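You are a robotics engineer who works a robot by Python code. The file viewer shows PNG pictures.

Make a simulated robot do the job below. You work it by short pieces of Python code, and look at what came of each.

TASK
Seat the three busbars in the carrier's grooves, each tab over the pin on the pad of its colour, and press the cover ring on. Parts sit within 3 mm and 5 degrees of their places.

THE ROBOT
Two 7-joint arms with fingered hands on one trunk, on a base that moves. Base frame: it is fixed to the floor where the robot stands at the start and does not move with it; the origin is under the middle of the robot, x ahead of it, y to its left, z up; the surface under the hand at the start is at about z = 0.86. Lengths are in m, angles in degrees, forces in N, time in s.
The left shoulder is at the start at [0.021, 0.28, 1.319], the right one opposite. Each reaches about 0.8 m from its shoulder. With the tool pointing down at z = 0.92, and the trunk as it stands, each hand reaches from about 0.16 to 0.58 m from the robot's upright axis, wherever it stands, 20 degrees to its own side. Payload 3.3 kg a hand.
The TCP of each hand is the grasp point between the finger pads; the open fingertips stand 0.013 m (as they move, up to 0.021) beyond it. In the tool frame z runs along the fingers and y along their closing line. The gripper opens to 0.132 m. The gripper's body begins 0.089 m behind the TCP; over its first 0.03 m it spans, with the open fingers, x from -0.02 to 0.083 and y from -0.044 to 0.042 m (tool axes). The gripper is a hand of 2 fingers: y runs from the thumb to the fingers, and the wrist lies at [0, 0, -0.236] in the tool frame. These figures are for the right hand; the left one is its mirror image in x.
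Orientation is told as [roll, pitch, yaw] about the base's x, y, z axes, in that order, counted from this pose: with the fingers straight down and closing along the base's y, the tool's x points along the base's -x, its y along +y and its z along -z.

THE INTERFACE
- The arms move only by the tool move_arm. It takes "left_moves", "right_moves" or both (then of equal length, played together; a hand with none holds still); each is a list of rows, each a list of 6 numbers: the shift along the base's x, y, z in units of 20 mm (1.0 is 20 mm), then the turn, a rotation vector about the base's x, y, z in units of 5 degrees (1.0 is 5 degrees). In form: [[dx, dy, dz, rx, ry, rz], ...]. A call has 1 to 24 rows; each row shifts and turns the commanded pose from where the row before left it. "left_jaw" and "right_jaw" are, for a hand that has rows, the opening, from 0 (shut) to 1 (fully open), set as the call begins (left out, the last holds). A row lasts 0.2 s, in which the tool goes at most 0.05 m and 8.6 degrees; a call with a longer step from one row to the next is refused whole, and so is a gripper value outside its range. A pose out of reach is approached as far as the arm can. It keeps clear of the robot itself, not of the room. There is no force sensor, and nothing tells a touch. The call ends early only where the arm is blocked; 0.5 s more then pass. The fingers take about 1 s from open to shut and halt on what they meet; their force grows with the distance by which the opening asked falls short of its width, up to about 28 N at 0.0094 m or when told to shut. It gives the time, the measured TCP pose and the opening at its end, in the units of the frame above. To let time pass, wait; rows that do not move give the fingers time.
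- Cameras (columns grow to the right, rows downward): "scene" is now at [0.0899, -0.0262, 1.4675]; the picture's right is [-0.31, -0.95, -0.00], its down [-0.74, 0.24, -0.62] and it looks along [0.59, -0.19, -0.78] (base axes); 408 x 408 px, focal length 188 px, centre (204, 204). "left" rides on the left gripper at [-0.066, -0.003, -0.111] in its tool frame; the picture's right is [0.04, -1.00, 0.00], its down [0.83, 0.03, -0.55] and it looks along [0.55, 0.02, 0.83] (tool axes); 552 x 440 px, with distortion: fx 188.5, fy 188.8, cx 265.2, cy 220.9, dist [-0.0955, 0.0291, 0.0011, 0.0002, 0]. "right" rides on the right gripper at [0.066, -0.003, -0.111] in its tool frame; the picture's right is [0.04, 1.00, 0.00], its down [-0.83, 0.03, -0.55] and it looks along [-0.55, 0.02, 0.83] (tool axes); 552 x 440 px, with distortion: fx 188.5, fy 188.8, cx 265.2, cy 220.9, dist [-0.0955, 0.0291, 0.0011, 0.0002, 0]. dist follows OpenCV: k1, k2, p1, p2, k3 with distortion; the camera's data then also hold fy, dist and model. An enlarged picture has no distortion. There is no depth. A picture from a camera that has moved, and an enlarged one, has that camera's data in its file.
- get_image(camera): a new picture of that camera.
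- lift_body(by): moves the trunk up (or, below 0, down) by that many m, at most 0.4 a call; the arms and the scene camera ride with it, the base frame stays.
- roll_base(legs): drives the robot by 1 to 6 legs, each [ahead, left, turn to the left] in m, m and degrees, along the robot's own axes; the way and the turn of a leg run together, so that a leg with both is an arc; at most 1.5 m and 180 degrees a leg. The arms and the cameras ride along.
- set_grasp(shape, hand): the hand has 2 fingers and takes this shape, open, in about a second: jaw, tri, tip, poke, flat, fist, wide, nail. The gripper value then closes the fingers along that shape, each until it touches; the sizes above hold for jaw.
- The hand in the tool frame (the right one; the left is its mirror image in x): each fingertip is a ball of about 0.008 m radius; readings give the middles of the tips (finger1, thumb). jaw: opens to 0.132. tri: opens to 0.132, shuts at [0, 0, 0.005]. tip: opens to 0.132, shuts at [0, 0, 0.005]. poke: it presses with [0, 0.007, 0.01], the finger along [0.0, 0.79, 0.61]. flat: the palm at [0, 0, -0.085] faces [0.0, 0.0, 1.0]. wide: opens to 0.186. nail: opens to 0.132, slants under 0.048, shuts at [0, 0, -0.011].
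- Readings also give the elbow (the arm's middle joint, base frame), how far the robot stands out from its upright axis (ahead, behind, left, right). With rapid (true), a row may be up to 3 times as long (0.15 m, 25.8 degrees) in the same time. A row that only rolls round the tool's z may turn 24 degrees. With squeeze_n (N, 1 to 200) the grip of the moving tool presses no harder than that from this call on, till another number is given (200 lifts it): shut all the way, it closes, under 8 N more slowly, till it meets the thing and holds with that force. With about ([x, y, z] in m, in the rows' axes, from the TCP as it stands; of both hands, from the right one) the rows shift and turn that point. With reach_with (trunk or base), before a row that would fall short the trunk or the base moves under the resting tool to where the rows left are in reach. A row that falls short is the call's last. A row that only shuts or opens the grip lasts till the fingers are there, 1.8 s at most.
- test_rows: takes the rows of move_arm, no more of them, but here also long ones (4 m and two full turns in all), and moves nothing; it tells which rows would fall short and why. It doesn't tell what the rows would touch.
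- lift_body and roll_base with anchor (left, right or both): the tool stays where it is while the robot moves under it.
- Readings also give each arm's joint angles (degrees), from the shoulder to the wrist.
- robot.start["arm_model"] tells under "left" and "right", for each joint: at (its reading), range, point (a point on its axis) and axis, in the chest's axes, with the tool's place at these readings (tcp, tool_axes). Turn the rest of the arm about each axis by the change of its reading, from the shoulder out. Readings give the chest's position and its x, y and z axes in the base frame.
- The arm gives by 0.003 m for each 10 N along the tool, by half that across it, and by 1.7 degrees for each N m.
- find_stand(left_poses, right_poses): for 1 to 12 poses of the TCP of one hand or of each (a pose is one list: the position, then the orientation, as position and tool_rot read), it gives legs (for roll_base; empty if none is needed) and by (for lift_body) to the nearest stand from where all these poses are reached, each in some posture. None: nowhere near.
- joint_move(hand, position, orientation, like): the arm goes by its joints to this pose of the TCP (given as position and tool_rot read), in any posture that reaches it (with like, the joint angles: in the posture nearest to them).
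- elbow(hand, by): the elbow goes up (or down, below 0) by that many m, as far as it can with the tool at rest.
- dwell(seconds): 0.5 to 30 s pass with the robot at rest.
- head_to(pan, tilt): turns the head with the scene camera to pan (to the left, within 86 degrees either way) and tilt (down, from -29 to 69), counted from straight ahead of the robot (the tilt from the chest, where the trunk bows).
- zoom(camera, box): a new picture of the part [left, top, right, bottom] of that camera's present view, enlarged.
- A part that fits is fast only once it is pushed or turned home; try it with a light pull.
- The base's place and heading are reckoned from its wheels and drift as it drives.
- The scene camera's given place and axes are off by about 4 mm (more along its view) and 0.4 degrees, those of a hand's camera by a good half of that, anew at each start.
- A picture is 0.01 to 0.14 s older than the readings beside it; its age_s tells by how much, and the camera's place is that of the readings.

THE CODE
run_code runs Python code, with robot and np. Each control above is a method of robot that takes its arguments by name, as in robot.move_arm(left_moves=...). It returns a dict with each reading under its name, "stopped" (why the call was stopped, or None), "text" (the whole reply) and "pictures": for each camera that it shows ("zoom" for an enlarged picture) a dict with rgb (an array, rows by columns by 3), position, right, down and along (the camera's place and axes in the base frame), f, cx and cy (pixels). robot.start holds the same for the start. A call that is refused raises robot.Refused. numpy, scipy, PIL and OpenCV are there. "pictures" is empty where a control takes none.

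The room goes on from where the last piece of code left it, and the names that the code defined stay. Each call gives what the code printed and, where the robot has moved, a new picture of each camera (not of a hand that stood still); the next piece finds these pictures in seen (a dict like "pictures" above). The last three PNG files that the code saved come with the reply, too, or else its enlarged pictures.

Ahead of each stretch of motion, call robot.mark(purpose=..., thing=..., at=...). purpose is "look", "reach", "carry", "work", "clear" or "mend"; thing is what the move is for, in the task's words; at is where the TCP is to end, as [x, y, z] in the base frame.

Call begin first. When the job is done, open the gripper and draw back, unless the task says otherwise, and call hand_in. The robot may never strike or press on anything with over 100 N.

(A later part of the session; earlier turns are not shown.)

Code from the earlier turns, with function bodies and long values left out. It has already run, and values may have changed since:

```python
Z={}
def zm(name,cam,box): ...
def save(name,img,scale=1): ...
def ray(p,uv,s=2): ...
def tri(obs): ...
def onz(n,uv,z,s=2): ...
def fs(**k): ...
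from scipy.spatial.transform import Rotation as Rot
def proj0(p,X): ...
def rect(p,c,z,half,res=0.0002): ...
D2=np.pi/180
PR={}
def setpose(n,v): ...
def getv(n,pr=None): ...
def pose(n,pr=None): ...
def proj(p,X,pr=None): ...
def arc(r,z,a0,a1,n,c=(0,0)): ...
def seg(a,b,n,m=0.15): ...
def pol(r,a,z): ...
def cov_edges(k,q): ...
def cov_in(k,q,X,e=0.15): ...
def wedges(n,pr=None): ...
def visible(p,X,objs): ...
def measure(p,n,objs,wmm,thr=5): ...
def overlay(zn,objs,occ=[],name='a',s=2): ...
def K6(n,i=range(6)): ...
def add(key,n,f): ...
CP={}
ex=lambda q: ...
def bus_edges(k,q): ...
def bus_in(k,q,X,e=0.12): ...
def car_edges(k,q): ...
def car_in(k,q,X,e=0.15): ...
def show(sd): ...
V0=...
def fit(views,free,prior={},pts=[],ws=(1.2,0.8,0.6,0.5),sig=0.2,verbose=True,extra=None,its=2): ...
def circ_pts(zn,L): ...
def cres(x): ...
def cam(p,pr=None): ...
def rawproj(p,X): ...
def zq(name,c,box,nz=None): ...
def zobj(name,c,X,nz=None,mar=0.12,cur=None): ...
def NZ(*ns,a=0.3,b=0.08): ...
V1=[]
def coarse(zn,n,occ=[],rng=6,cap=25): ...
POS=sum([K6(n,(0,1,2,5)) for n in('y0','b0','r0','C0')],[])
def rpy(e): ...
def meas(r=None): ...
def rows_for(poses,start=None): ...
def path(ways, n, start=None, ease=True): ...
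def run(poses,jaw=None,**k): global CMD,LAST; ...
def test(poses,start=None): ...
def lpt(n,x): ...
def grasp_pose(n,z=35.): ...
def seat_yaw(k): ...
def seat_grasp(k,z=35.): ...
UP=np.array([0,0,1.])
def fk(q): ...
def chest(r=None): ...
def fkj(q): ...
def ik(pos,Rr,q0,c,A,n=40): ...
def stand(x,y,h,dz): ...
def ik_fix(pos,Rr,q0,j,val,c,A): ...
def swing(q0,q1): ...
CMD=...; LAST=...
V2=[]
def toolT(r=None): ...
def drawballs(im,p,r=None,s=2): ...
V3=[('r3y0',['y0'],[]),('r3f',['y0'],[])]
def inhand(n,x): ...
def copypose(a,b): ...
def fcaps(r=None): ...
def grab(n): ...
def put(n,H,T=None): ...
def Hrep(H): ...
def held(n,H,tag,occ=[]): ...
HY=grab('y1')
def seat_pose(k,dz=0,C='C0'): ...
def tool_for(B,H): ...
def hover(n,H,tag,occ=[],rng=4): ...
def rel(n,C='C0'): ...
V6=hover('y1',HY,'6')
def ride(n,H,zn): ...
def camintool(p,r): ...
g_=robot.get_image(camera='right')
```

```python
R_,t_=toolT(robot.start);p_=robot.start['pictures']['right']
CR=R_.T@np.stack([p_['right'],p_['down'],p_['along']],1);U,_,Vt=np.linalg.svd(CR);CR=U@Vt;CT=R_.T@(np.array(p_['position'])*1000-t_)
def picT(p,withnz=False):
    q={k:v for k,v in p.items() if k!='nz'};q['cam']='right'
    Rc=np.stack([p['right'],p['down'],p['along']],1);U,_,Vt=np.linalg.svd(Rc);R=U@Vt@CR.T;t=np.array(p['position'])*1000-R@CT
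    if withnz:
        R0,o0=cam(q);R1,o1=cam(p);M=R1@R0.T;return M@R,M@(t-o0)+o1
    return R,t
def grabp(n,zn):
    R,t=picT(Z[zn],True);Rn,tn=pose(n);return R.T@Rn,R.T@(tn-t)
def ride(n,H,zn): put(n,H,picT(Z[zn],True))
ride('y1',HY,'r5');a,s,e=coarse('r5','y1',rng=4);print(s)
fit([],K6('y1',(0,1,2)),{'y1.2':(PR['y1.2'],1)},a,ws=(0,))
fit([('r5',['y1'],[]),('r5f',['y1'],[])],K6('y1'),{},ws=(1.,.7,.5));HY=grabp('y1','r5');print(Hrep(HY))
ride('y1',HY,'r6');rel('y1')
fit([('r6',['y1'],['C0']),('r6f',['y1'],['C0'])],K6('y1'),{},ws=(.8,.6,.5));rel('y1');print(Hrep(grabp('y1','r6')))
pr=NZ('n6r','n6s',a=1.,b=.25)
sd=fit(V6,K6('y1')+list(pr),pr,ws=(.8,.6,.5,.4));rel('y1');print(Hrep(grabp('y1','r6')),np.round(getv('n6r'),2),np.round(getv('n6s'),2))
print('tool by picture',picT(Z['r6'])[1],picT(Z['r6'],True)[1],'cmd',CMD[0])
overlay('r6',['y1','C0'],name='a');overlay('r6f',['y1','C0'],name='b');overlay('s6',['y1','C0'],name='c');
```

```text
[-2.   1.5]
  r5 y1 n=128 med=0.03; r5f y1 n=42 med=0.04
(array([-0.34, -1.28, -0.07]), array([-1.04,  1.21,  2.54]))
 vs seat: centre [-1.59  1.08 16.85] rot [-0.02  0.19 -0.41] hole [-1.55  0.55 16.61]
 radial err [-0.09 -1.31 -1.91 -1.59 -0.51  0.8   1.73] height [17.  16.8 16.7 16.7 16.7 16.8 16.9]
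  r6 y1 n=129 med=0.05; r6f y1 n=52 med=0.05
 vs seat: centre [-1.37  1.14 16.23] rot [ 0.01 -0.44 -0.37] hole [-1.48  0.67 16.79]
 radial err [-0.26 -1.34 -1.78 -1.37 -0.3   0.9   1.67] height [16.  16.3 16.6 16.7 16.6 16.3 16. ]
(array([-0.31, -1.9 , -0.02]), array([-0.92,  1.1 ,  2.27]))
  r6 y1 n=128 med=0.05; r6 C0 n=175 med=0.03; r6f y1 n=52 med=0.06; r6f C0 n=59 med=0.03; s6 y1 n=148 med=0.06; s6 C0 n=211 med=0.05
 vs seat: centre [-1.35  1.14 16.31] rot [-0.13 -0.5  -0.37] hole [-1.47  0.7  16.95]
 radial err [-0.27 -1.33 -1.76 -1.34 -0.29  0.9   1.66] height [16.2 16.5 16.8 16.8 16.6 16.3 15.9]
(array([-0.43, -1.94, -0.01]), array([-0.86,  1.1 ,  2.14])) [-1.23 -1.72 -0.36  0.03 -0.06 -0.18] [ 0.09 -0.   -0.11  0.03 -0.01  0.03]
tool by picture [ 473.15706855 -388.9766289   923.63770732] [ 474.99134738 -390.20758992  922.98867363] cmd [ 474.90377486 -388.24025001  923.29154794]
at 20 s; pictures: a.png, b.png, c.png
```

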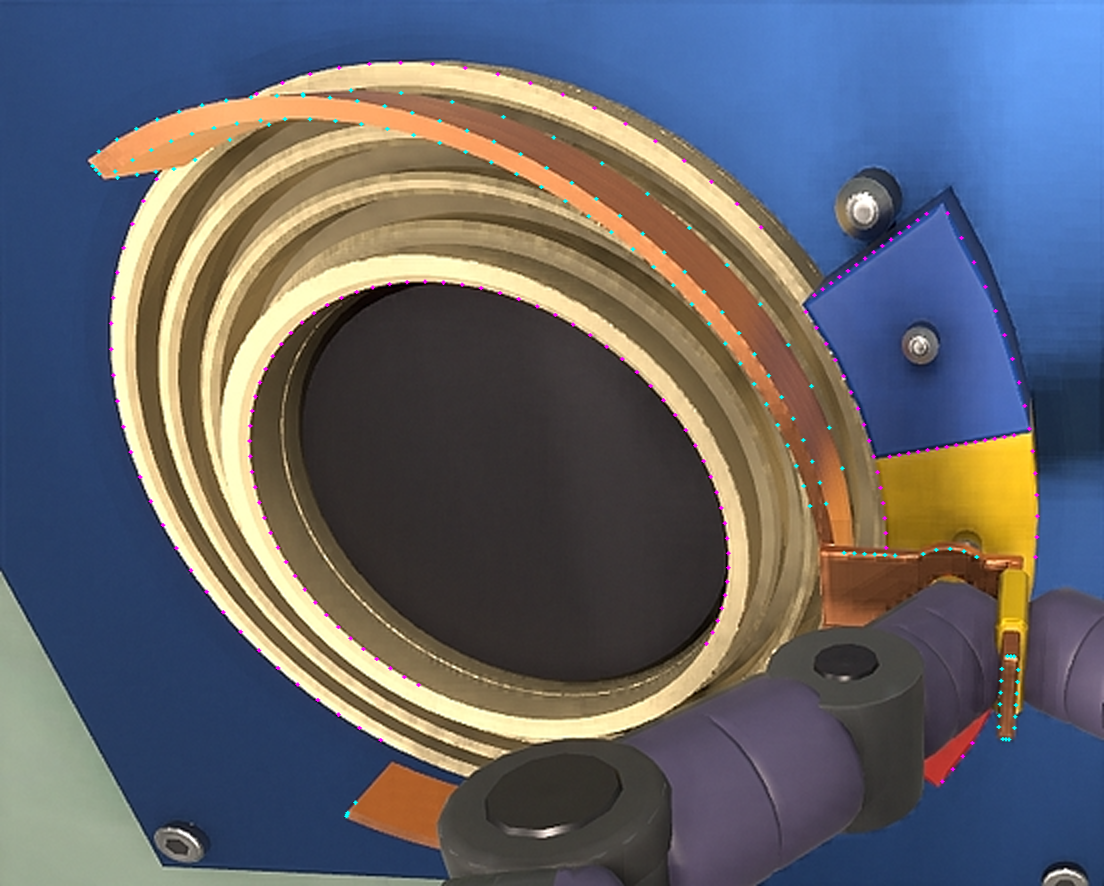

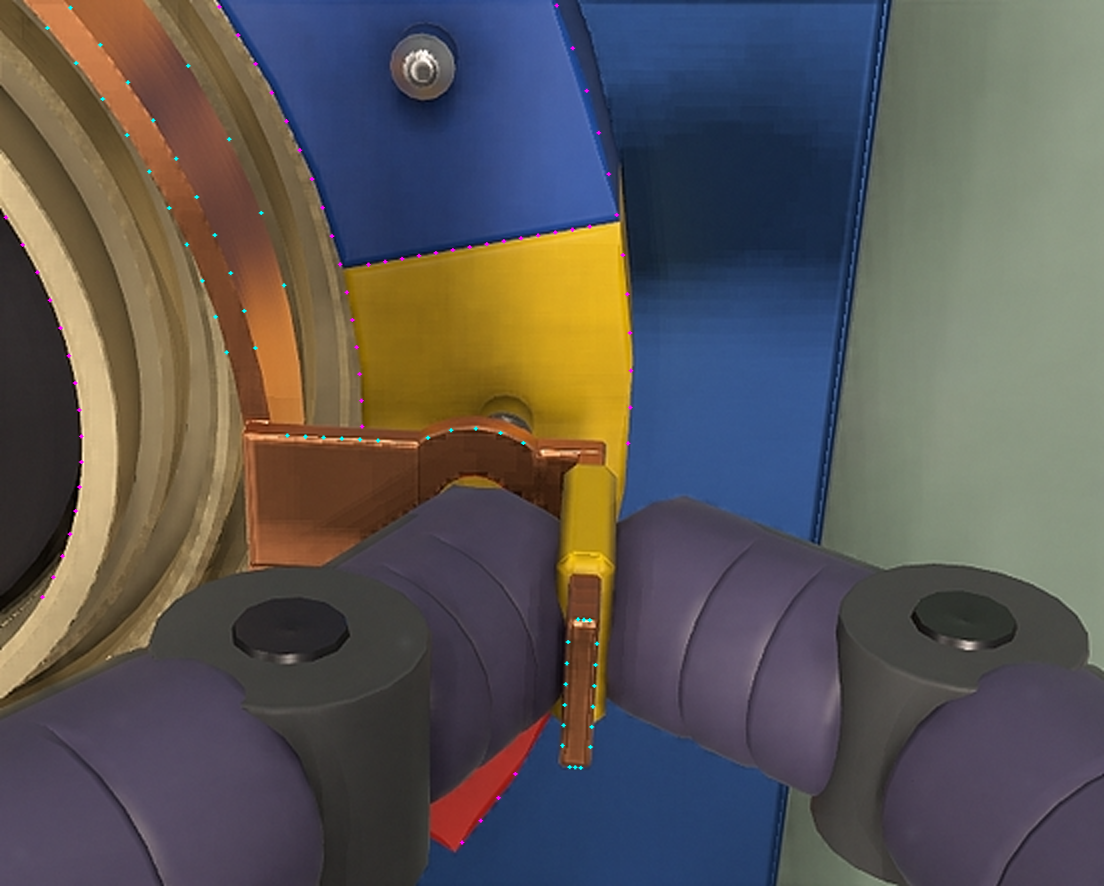

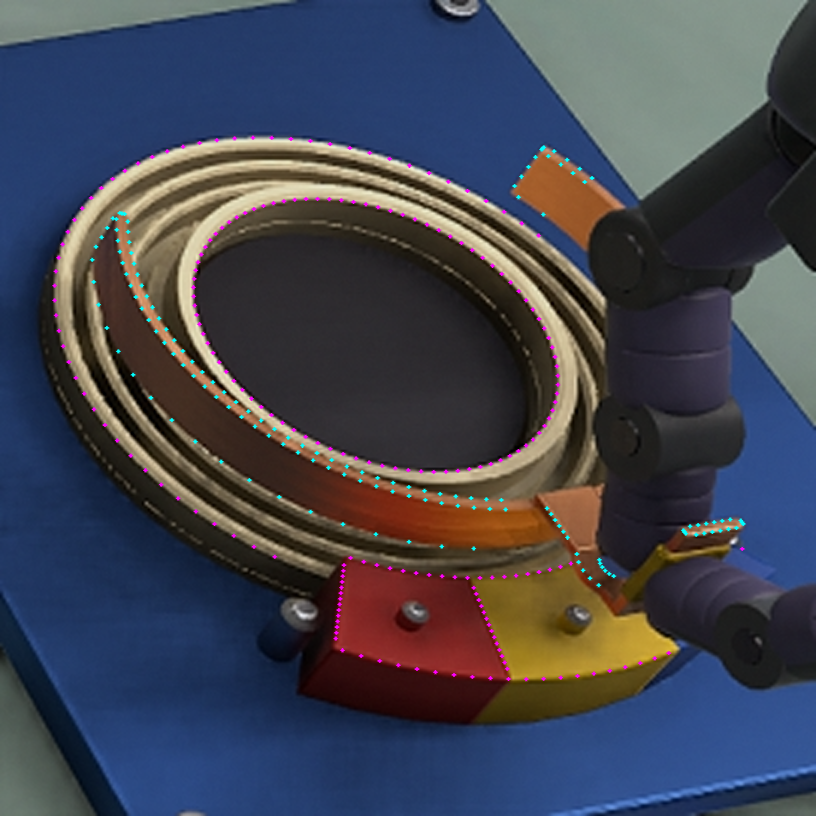

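```python
def corr(n,dz,zn,tilt=True,gain=1.0,C='C0'):
    Rn,tn=pose(n);Rs,ts=seat_pose(n[0],dz,C);M=Rs@Rn.T
    if not tilt:
        M=Rot.from_rotvec([0,0,Rot.from_matrix(M).as_rotvec()[2]]).as_matrix()
    R,t=picT(Z[zn],True);d=M@(t-tn)+ts-t;rv=Rot.from_matrix(M).as_rotvec()
    d[:2]*=gain;print('correction',np.round(d,2),np.round(rv*gain/D2,2))
    return CMD[0]+d,Rot.from_rotvec(rv*gain)*CMD[1]
def hover(n,H,tag,occ=[],rng=4,C='C0'):
    cr=robot.get_image(camera='right')['pictures']['right'];cs=robot.get_image(camera='scene')['pictures']['scene']
    put(n,H,picT(cr))
    X=np.vstack([wedges(n)[0],wedges(C)[0]]);nr,ns=f'n{tag}r',f'n{tag}s'
    p=zobj('r'+tag,'right',X,nz=nr,cur=cr,mar=0.03);p['caps']=fcaps()[:-1]
    p=zq('r'+tag+'f','right',[215,150,315,240],nr);p['caps']=fcaps()[:-1]
    p=zobj('s'+tag,'scene',X,nz=ns,cur=cs,mar=0.06);p['caps']=fcaps()
    for zn,nz in(('r'+tag,nr),('s'+tag,ns)):
        a,s,e=coarse(zn,C,[n]+occ,rng=rng);print(zn,'shift',np.round(s,1),round(float(e),1),end='; ')
        fit([],K6(nz),NZ(nz,a=1,b=.2),a,ws=(0,))
        if zn[0]=='r': ride(n,H,zn)
        fit([(zn,[C],[n]+occ)],K6(nz),NZ(nz,a=1,b=.3),ws=(.8,.5),verbose=False)
        if zn[0]=='r': ride(n,H,zn)
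    fit([('r'+tag,[n],[C]+occ),('r'+tag+'f',[n],[C]+occ)],K6(n),{k:(PR[k],1.5) for k in K6(n)},ws=(.9,.6))
    V=[('r'+tag,[n,C],occ),('r'+tag+'f',[n,C],occ),('s'+tag,[n,C],occ)]
    pr=NZ(nr,ns,a=1.,b=.25)
    sd=fit(V,K6(n)+list(pr),pr,ws=(.7,.5,.4))
    rel(n,C);H=grabp(n,'r'+tag);print(' in hand',Hrep(H),'tool',np.round(picT(Z['r'+tag],True)[1]-CMD[0],2))
    overlay('r'+tag,[n,C],occ,name='a');overlay('s'+tag,[n,C],occ,name='b');save('c',Z['r'+tag+'f']['rgb'],2)
    return H
HY=grabp('y1','r6')
q,Q=corr('y1',9.2,'r6')
r=run(path([(q+3*UP,Q),(q,Q)],4))
HY=hover('y1',HY,'7')
```

```text
correction [-1.75  0.26 -7.81] [-0.   -0.52  0.37]
t 20.6 stopped None pos [ 473.8 -388.1  914.8] rot [-1.8, 0.1, 104.5] err [ 0.6 -0.1 -0.7] [ 0.15  0.2  -0.2 ] w 0.0022 tips [[-0.0001, 0.0095, 0.0043], [-0.0006, -0.0041, 0.003]] J [104.5, 77.6, -128.7, 97.0, -63.4, -1.1, -64.7]
r7 shift [2.8 2.2] 15.6; s7 shift [0.2 0. ] 22.9;   r7 y1 n=133 med=0.05; r7f y1 n=53 med=0.05
  r7 y1 n=132 med=0.05; r7 C0 n=178 med=0.03; r7f y1 n=52 med=0.05; r7f C0 n=56 med=0.02; s7 y1 n=140 med=0.06; s7 C0 n=201 med=0.06
 vs seat: centre [-0.38  0.02  8.69] rot [-0.1  -0.22  0.01] hole [-0.43  0.05  8.97]
 radial err [ 0.18 -0.08 -0.3  -0.38 -0.28 -0.05  0.2 ] height [8.7 8.8 8.9 8.9 8.8 8.6 8.5]
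 in hand (array([-0.39, -1.95,  0.  ]), array([-0.86,  1.12,  2.16])) tool [ 0.62 -1.92 -0.47]
at 21 s; pictures: scene, right, a.png, b.png, c.png
```

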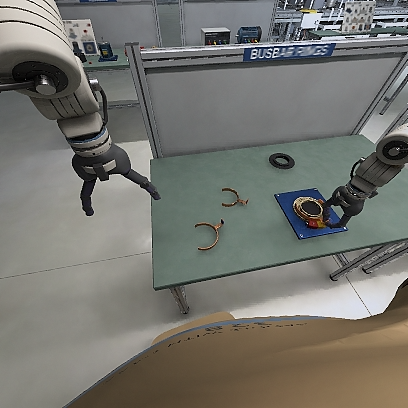

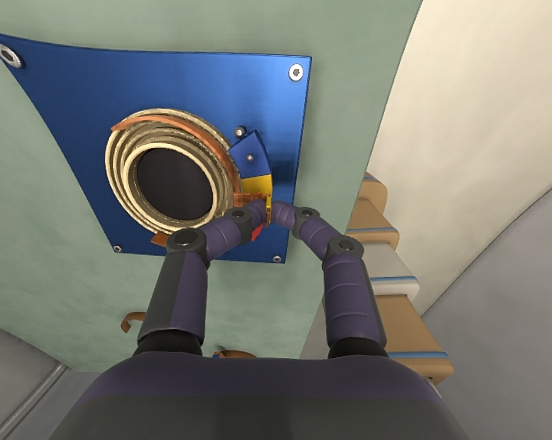

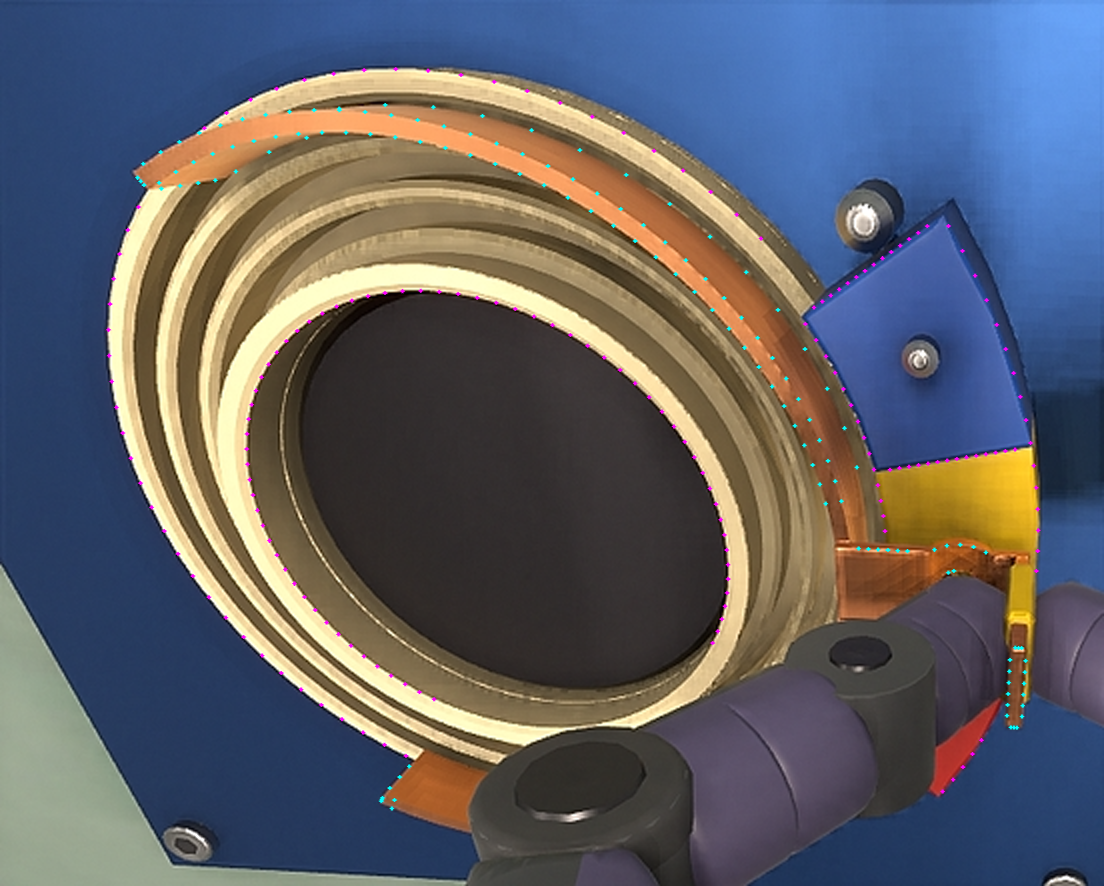

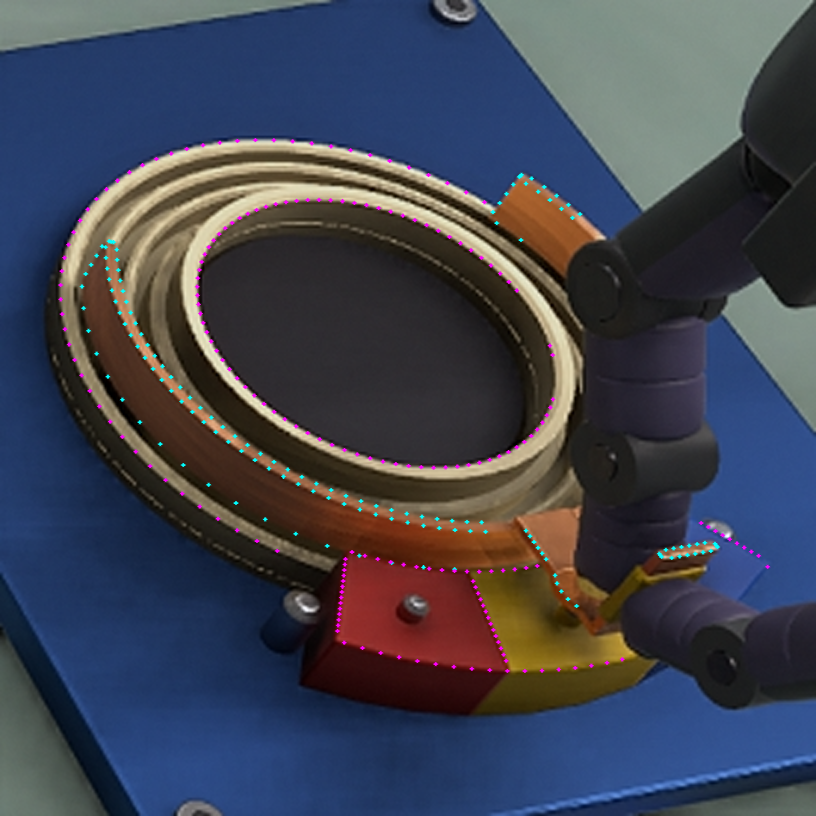

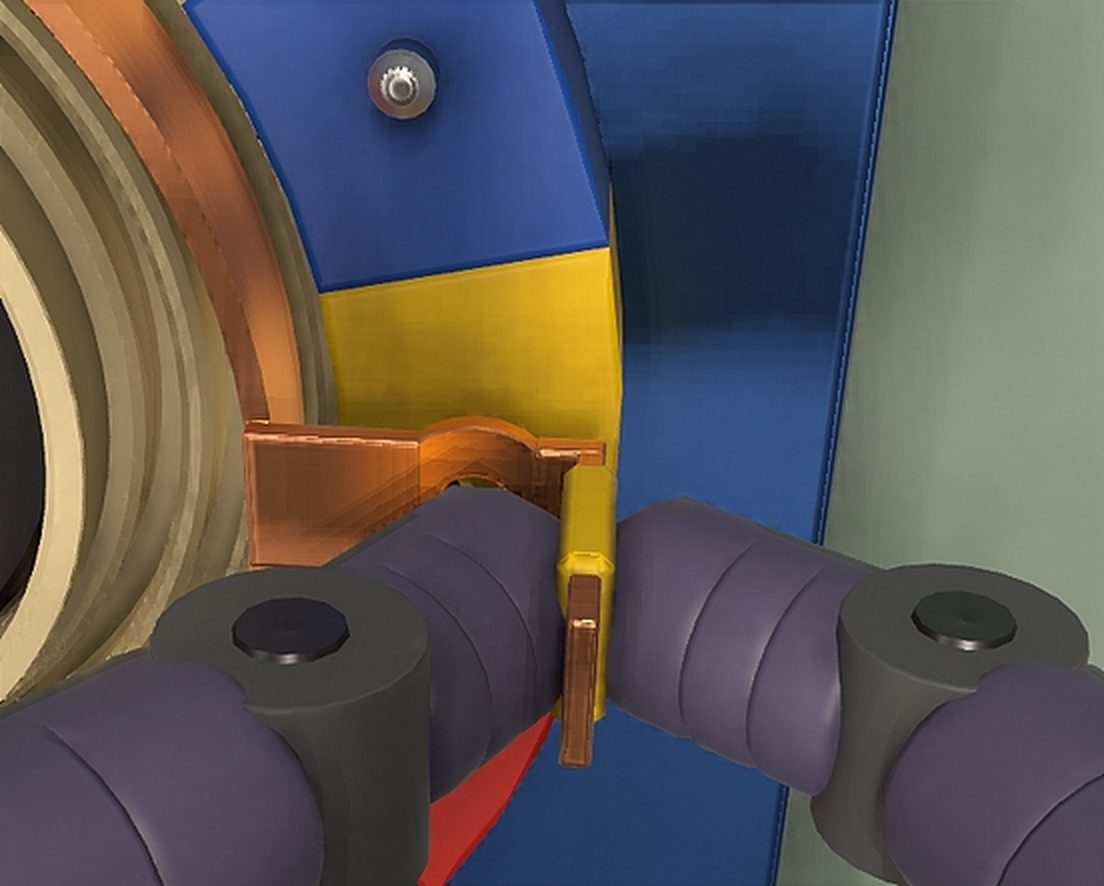

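```python
q,Q=corr('y1',-0.2,'r7',tilt=False)
r=run(path([(q+6*UP,Q),(q,Q)],6))
HY=hover('y1',HY,'8')
```

```text
correction [-0.38 -0.07 -8.89] [ 0.    0.   -0.01]
t 22.1 stopped None pos [ 472.6 -386.7  907. ] rot [-1.8, 0.1, 104.5] err [-0.2  1.3  0.4] [ 0.15  0.2  -0.19] w 0.0022 tips [[-0.0001, 0.0095, 0.0043], [-0.0006, -0.0041, 0.003]] J [101.7, 77.8, -126.5, 96.8, -62.7, -1.7, -64.9]
r8 shift [0.2 1.2] 22.5; s8 shift [0.2 0.2] 22.9;   r8 y1 n=129 med=0.05; r8f y1 n=58 med=0.04
  r8 y1 n=127 med=0.06; r8 C0 n=180 med=0.04; r8f y1 n=58 med=0.04; r8f C0 n=40 med=0.03; s8 y1 n=119 med=0.05; s8 C0 n=189 med=0.05
 vs seat: centre [ 0.42 -0.03  0.23] rot [ 0.01  0.25 -0.14] hole [ 0.48 -0.21 -0.08]
 radial err [-0.19  0.1   0.34  0.42  0.31  0.05 -0.23] height [ 0.3  0.2  0.  -0.   0.1  0.2  0.4]
 in hand (array([-0.29, -1.49, -0.14]), array([-0.84,  1.13,  2.19])) tool [-0.09 -1.79 -0.69]
at 22 s; pictures: scene, right, a.png, b.png, c.png
```

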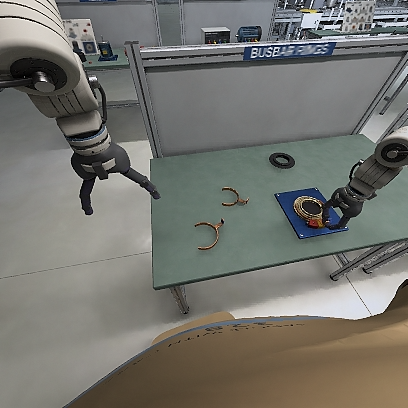

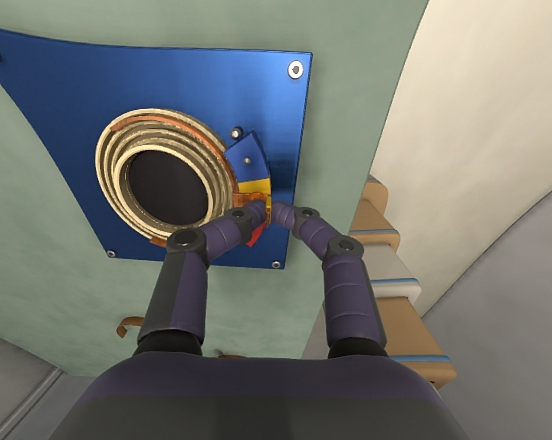

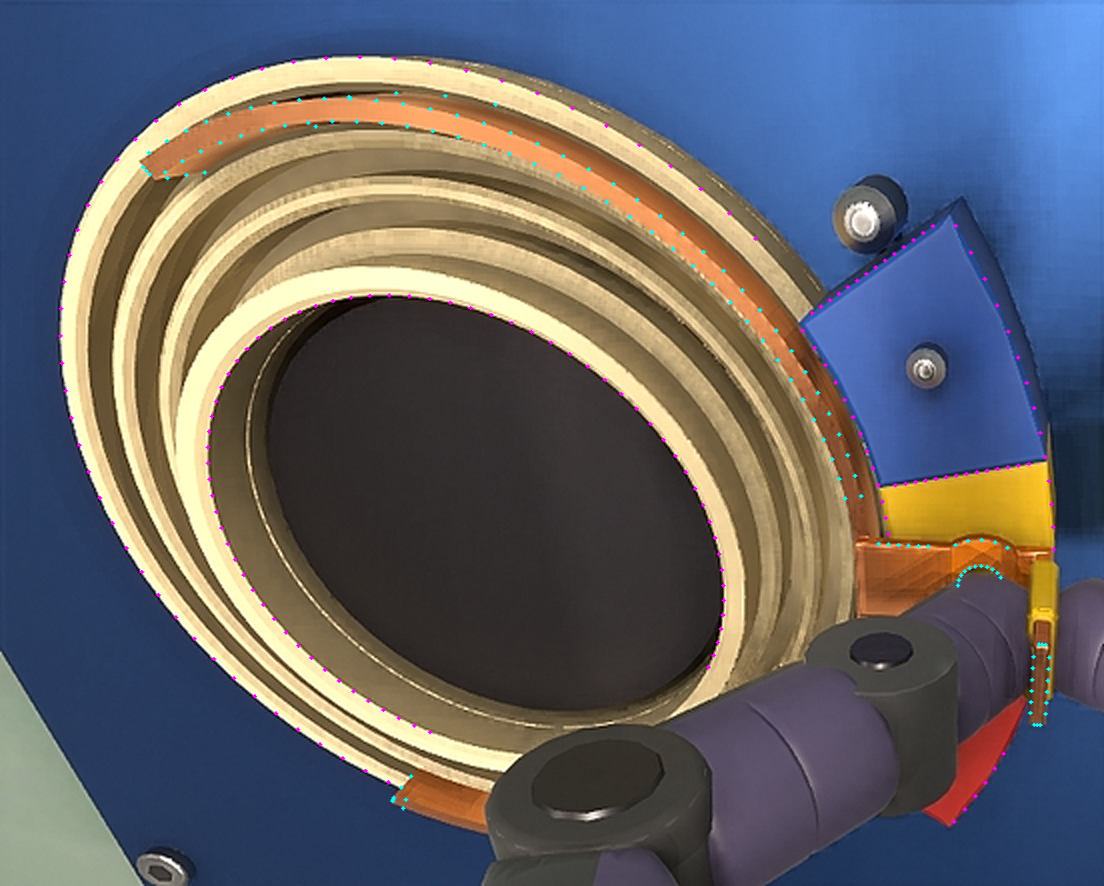

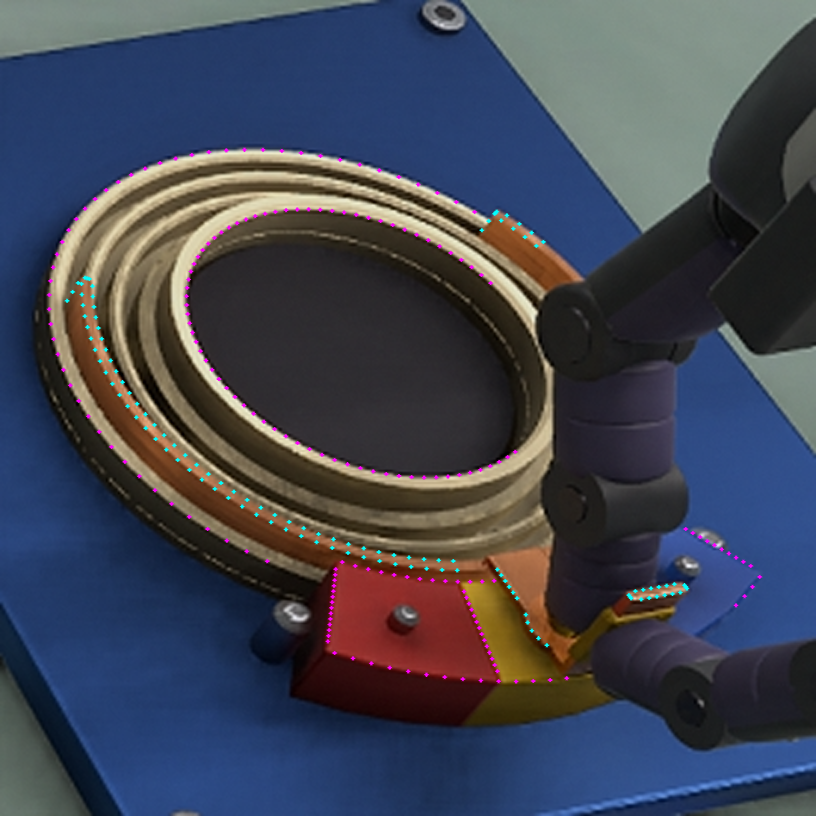

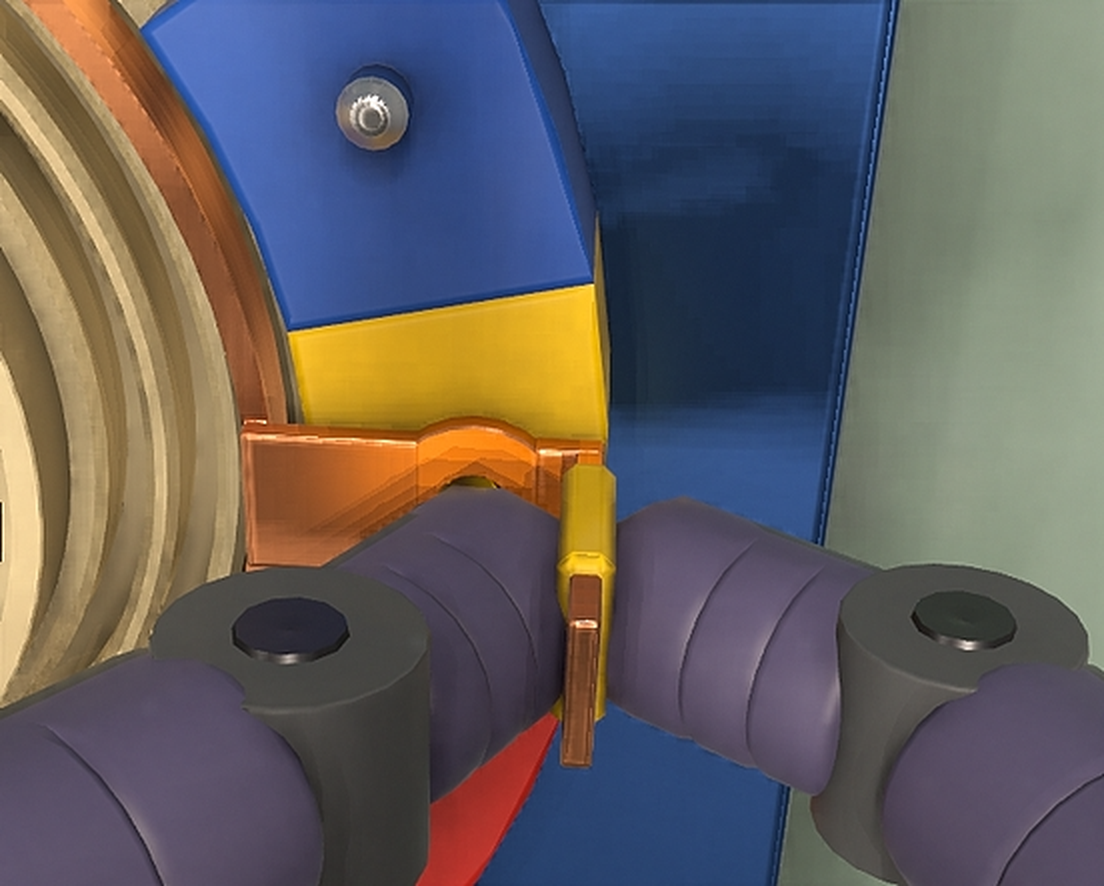

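```python
def grasp_pose(n,z=34.): return lpt(n,[PR['rf']-0.8,0,z]),rpy([0,0,PR[n+'.5']-90])
robot.mark(purpose='clear',thing='yellow busbar',at=((CMD[0]+40*UP)/1000).tolist())
r=run([(CMD[0],CMD[1])],jaw=0.2)
g,G=grasp_pose('b0');p0,R0=CMD
mid=rpy([0,0,150])
ps=path([(p0+60*UP,R0),(p0+110*UP,R0),((p0+g)/2+90*UP,mid),(g+110*UP,G),(g+70*UP,G),(g+45*UP,G),(g,G)],24)
print([np.round(q).tolist() for q,_ in ps]);print(np.round(np.abs(np.array(rows_for(ps))).max(0),2))
res=robot.test_rows(right_moves=rows_for(ps));print(res['text'])
```

```text
t 23.3 stopped None pos [ 472.5 -386.7  907.3] rot [-1.8, 0.1, 104.5] err [-0.3  1.3  0.7] [ 0.15  0.2  -0.19] w 0.026 tips [[0.0005, 0.022, 0.0054], [-0.0005, -0.0219, 0.0053]] J [101.7, 77.8, -126.5, 96.8, -62.8, -1.7, -64.9]
[[473.0, -388.0, 916.0], [473.0, -387.0, 927.0], [473.0, -385.0, 939.0], [473.0, -380.0, 951.0], [473.0, -370.0, 962.0], [472.0, -355.0, 972.0], [472.0, -333.0, 980.0], [472.0, -305.0, 986.0], [471.0, -273.0, 990.0], [471.0, -236.0, 992.0], [470.0, -199.0, 991.0], [470.0, -162.0, 989.0], [469.0, -129.0, 985.0], [469.0, -100.0, 980.0], [469.0, -77.0, 973.0], [468.0, -60.0, 965.0], [468.0, -48.0, 956.0], [468.0, -41.0, 947.0], [468.0, -37.0, 937.0], [468.0, -35.0, 928.0], [468.0, -34.0, 919.0], [468.0, -34.0, 910.0], [468.0, -34.0, 902.0], [468.0, -34.0, 895.0]]
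[0.02 1.88 0.6  0.02 0.22 2.38]
every row is in reach
right fingertips at the last pose, as now bent (base frame): [[0.482, -0.051, 0.889], [0.455, -0.016, 0.889]]
at 23 s; pictures: scene, right
```

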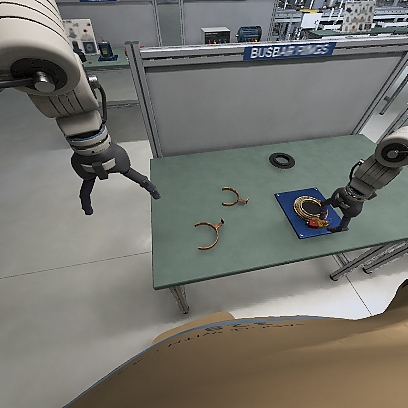

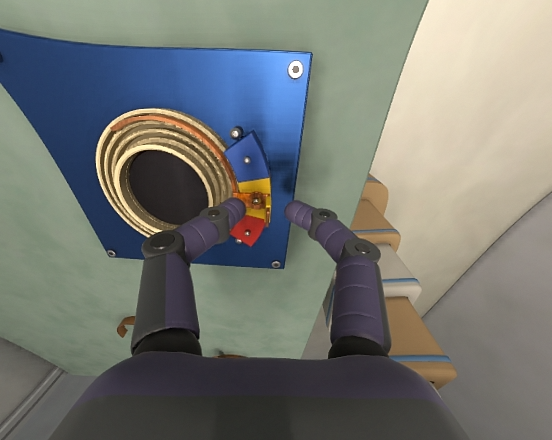

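```python
p=zq('r9f','right',[215,160,305,232]);save('a',p['rgb'],2)
def path2(ctrl,Rend,n,w=(0.1,0.85),start=None):
    p0,R0=start or CMD;ps=path([(c,R0) for c in ctrl],n,start);rv=(Rend*R0.inv()).as_rotvec();out=[]
    for i,(q,_) in enumerate(ps):
        s=np.clip(((i+1)/n-w[0])/(w[1]-w[0]),0,1);s=0.6*s+0.4*(3*s*s-2*s**3)
        out.append((q,Rot.from_rotvec(rv*s)*R0))
    rows=np.array(rows_for(out,start));print('max step',round(np.linalg.norm(rows[:,:3],axis=1).max()*20,1),'mm',round(np.linalg.norm(rows[:,3:],axis=1).max()*5,1),'deg')
    return out
ps=path2([p0+60*UP,p0+100*UP,(p0+g)/2+70*UP,g+100*UP,g+70*UP,g+45*UP,g],G,24,(0.1,0.82))
res=robot.test_rows(right_moves=rows_for(ps));print(res['text'])
```

```text
max step 37.6 mm 7.8 deg
every row is in reach
right fingertips at the last pose, as now bent (base frame): [[0.482, -0.051, 0.889], [0.455, -0.016, 0.889]]
at 23 s; pictures: scene, a.png
```

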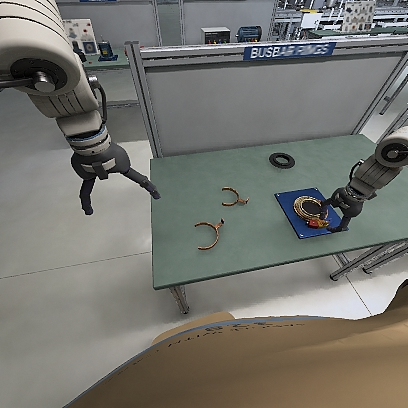

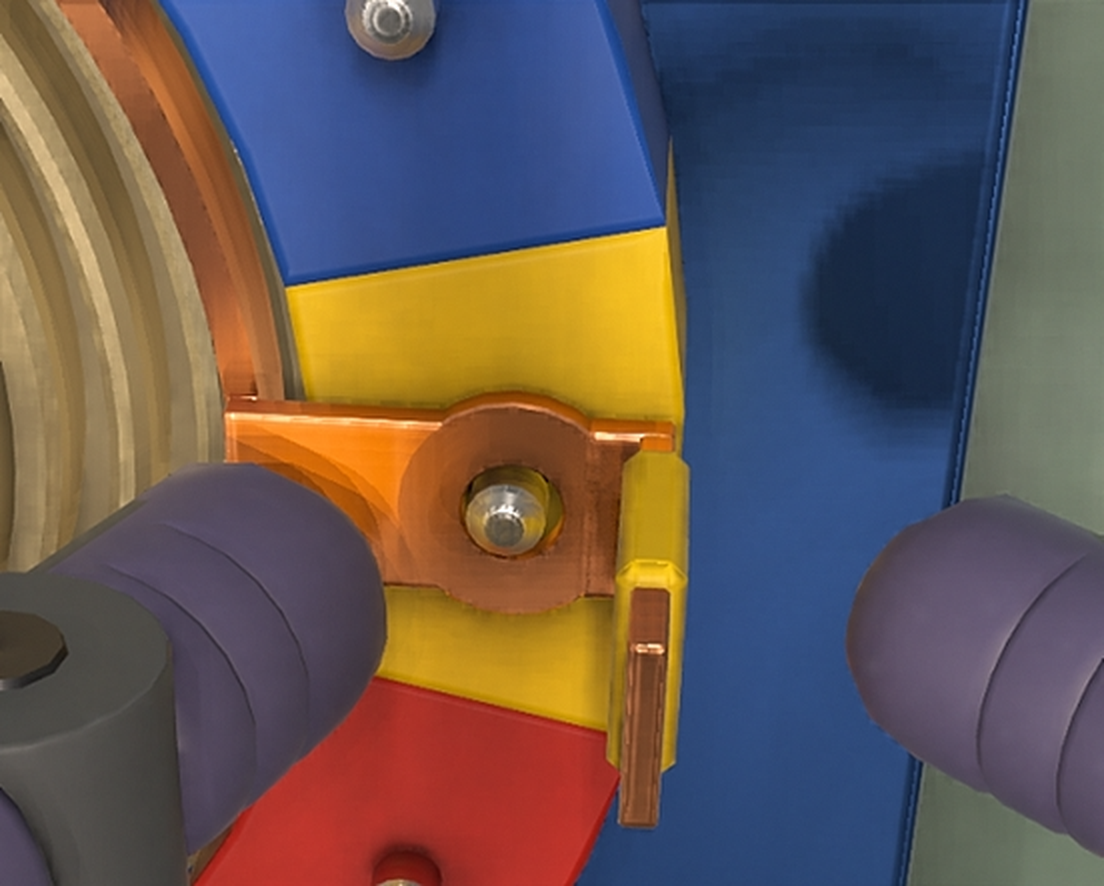

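```python
robot.mark(purpose='reach',thing='blue busbar',at=(g/1000).tolist())
r=run(ps)
def atflag(n,tag):
    cur=robot.get_image(camera='right')['pictures']['right'];nz=f'n{tag}r'
    p=zobj('r'+tag,'right',n,nz=nz,cur=cur,mar=0.05);p['caps']=fcaps()[:-1]
    p=zq('r'+tag+'f','right',[215,170,315,250],nz);p['caps']=fcaps()[:-1]
    a,s,e=coarse('r'+tag,n,rng=5);print(s,e)
    fit([],K6(nz),NZ(nz,a=1,b=.2),a,ws=(0,))
    fit([('r'+tag,[n],[]),('r'+tag+'f',[n],[])],K6(nz),NZ(nz,a=1.5,b=.25),ws=(.9,.6,.5))
    H=grabp(n,'r'+tag);print('flag in tool',Hrep(H))
    overlay('r'+tag,[n],name='a');overlay('r'+tag+'f',[n],name='b');return H
HB=atflag('b0','10')
```

```text
t 28.3 stopped None pos [469.1 -34.4 894.1] rot [0.0, -0.3, -142.5] err [ 1.  -0.9 -0.4] [-0.18  0.24 -0.02] w 0.0259 tips [[-0.0008, 0.0209, 0.0043], [-0.0005, -0.0219, 0.0053]] J [92.4, 15.9, -122.2, 80.9, -59.1, 6.7, -129.8]
[-0.5   3.75] 13.676759356315337
  r10 b0 n=180 med=0.03; r10f b0 n=73 med=0.04
flag in tool (array([0.3 , 0.02, 0.07]), array([-3.57, -0.27,  4.15]))
at 28 s; pictures: scene, right, a.png, b.png
```

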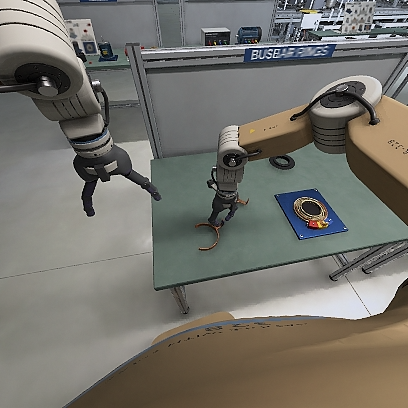

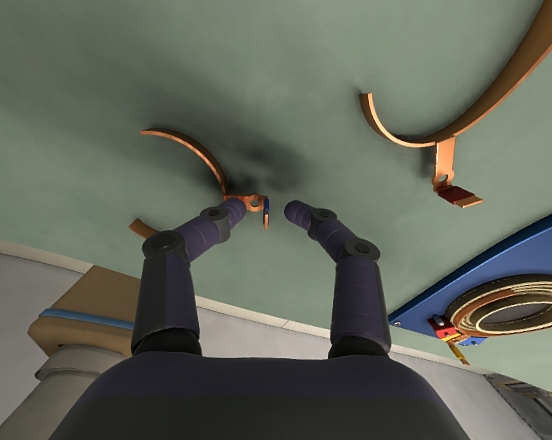

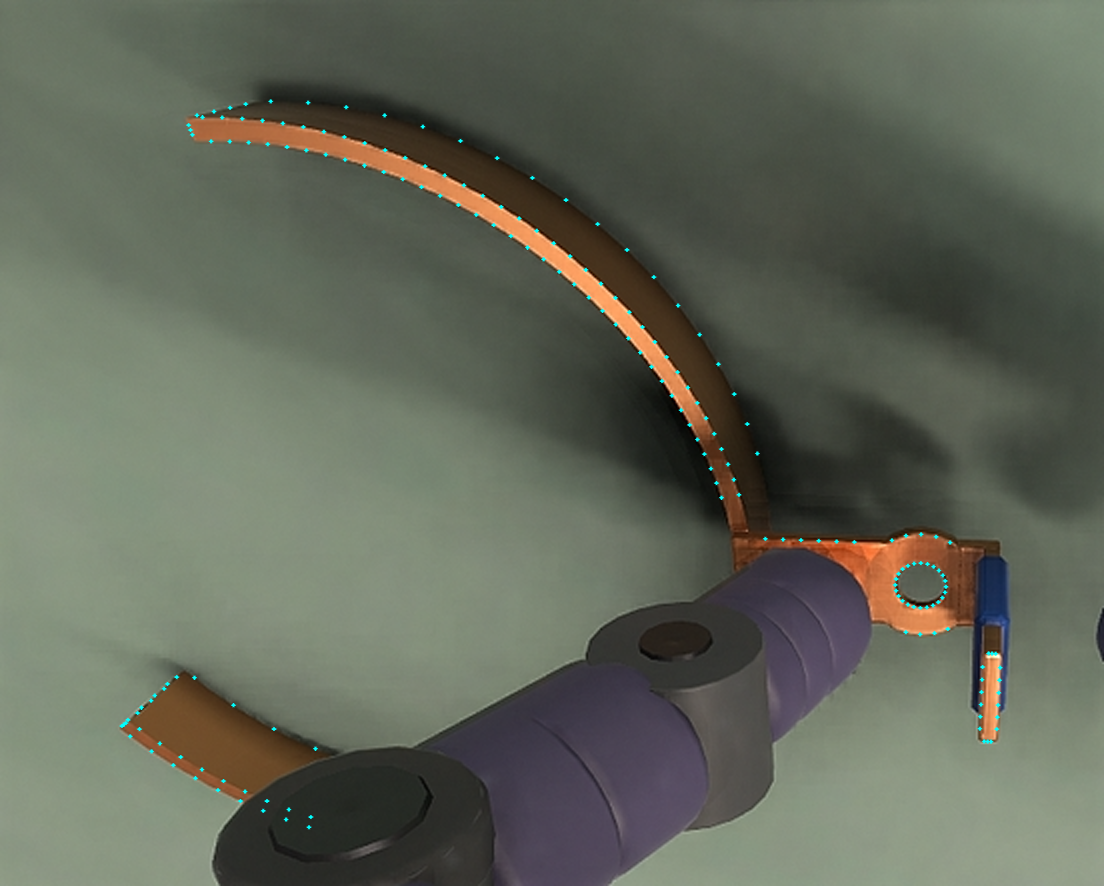

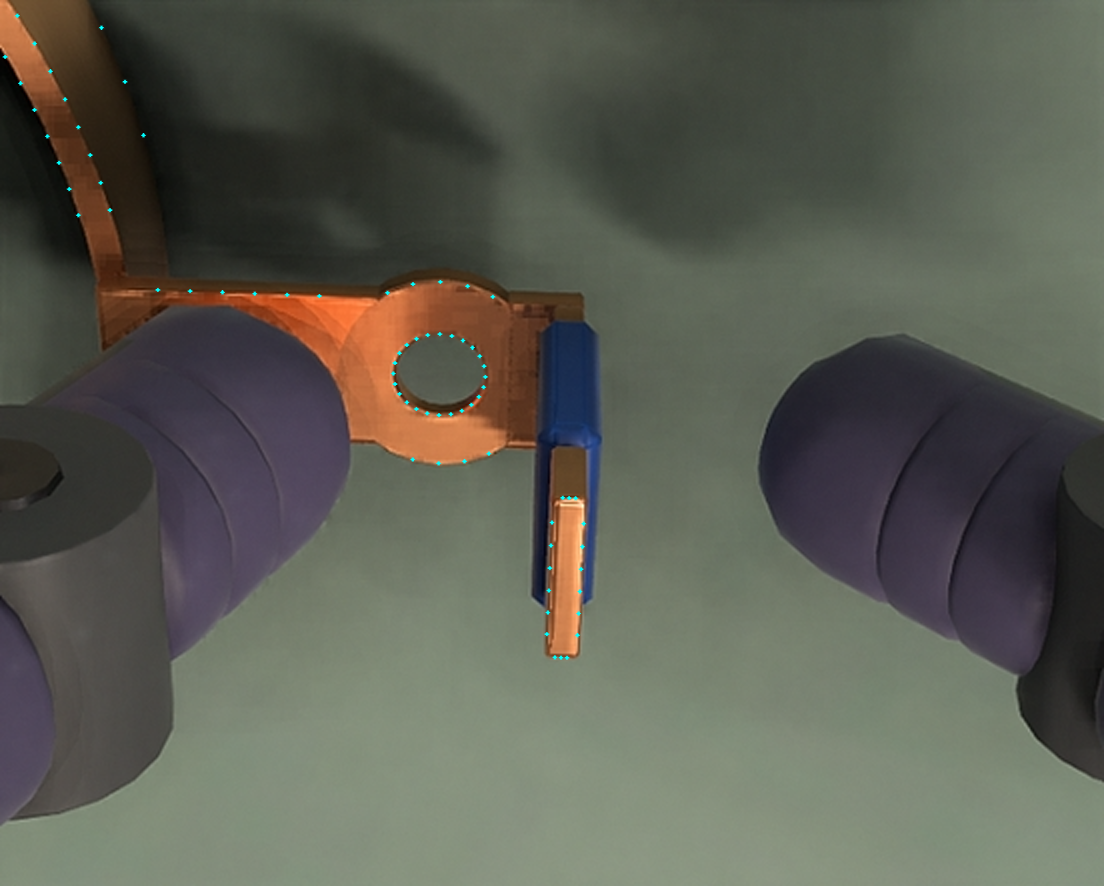

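```python
PRb=dict(PR)
setpose('yS',getv('y1'))
pri={**CP,**NZ('n0s','n0l','n0r','n1s','n1r','n2r','n3r','n6r','n6s','n8r','n10r',a=0.6,b=0.12),'o0.0':(0,4),'o0.1':(0,4),'o0.5':(0,.6),'right.0':(0.2,0.5),'right.1':(0,0.6)}
VA=V0+V1+V2+V3+[('r6',['C0'],[]),('s6',['C0'],[]),('r8',['C0'],['yS']),('r10',['b0'],[]),('r10f',['b0'],[])]
sd=fit(VA,list(pri)+POS,pri,[],ws=(0.4,),extra=ex,verbose=False,its=3)
show({k:v for k,v in sd.items() if k.startswith(('right','scene','y0','b0','r0','C0'))})
for n in('n2r','n3r','n6r','n8r','n10r'): print(n,np.round(getv(n),2))
print(Hrep(grabp('b0','r10')),Hrep(grabp('y0','r3y0')))
```

```text
scene.0 -1.67+-0.82; scene.1 0.08+-0.84; scene.2 -1.64+-0.91; scene.3 0.03+-0.07; scene.4 -0.07+-0.09; scene.5 -0.14+-0.10; right.0 0.25+-0.32; right.1 -0.69+-0.50; right.2 -2.58+-0.85; right.3 0.07+-0.06; right.4 -0.10+-0.07; right.5 -0.15+-0.09; y0.0 464.98+-0.29; y0.1 -212.47+-0.30; y0.2 862.05+-0.97; y0.5 121.38+-0.10; b0.0 416.82+-0.47; b0.1 30.09+-0.31; b0.2 862.06+-0.97; b0.5 -52.38+-0.10; r0.0 602.23+-0.37; r0.1 -56.79+-0.37; r0.2 862.03+-0.97; r0.5 -115.40+-0.10; C0.0 550.23+-0.40; C0.1 -369.44+-0.33; C0.2 882.81+-0.97; C0.5 194.51+-0.10
n2r [-0.49  0.66  0.3  -0.06 -0.02  0.07]
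n3r [ 0.32  0.14 -0.38  0.    0.01 -0.  ]
n6r [-0.36 -0.43  0.14  0.01 -0.02 -0.1 ]
n8r [ 0.82  0.06  0.01  0.    0.1  -0.08]
n10r [-0.09 -0.4  -0.31  0.07 -0.01 -0.02]
(array([0.39, 0.05, 0.21]), array([-1.9 , -0.09,  2.73])) (array([-0.21,  0.2 , -0.02]), array([-0.13,  0.71,  2.31]))
at 28 s; pictures: none, as the robot has not moved
```

```python
def pinch(n,zn,name):
    H=grabp(n,zn);e=H[0]@[PR['rf'],0,30]+H[1];R,t=picT(Z[zn]);d=R@(e-[-0.2,0.6,3.5]);print('shift',np.round(d,2))
    if np.linalg.norm(d)>0.9: run([(CMD[0]+d,CMD[1])])
    run([(CMD[0],CMD[1])],jaw=0)
    s_,S_=seat_grasp(n[0]);robot.mark(purpose='carry',thing=name,at=(s_/1000).tolist())
    run(path([(CMD[0]+50*UP,CMD[1])],6))
def held(n,H,tag):
    cur=robot.get_image(camera='right')['pictures']['right'];put(n,H,picT(cur))
    p=zobj('r'+tag,'right',n,cur=cur,mar=0.08);p['caps']=fcaps()[:-1]
    p=zq('r'+tag+'f','right',[215,170,315,250]);p['caps']=fcaps()[:-1]
    a,s,e=coarse('r'+tag+'f',n,rng=4);print(s,e)
    fit([],K6(n,(0,1,2)),{f'{n}.2':(PR[f'{n}.2'],.3)},a,ws=(0,))
    fit([('r'+tag,[n],[]),('r'+tag+'f',[n],[])],K6(n),{k:(PR[k],1.5) for k in K6(n)},ws=(1.2,1.,.7,.5))
    H=grabp(n,'r'+tag);print(Hrep(H));overlay('r'+tag,[n],name='a');overlay('r'+tag+'f',[n],name='b');return H
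def Hnom(droop=-1.3):
    I=np.array([[0,1,0],[1,0,0],[0,0,-1.]]);R=I@Rot.from_euler('y',droop,degrees=True).as_matrix();return R,np.array([-0.2,1.2,3.3])-R@[PR['rf'],0,30]
pinch('b0','r10','blue busbar')
HB=held('b1',Hnom(),'11')
```

```text
shift [-1.76 -0.48  0.78]
t 29.0 stopped None pos [466.8 -34.6 896. ] rot [-0.1, -0.2, -142.5] err [ 0.5 -0.6  0.7] [-0.04  0.22 -0.02] w 0.0259 tips [[-0.0008, 0.0209, 0.0043], [-0.0005, -0.0219, 0.0053]] J [92.5, 16.2, -122.0, 81.9, -59.1, 6.2, -129.2]
t 30.3 stopped None pos [467.1 -34.6 895.9] rot [-0.1, -0.2, -142.5] err [ 0.8 -0.6  0.6] [-0.04  0.22 -0.02] w 0.0003 tips [[-0.0004, 0.0084, 0.0048], [0.0003, -0.0061, 0.004]] J [92.5, 16.2, -122.0, 81.8, -59.1, 6.3, -129.3]
t 31.8 stopped None pos [466.9 -33.  946.1] rot [0.0, -0.1, -142.7] err [0.6 1.  0.8] [-0.06  0.08 -0.22] w 0.0003 tips [[-0.0004, 0.0084, 0.0048], [0.0003, -0.0061, 0.004]] J [97.9, 18.0, -119.6, 86.7, -63.2, 8.6, -127.1]
[-0.5  0.5] 7.569735361108024
  r11 b1 n=155 med=0.03; r11f b1 n=44 med=0.03
(array([ 0.76, -0.92,  0.08]), array([0.02, 0.72, 2.37]))
at 32 s; pictures: scene, right, a.png, b.png
```

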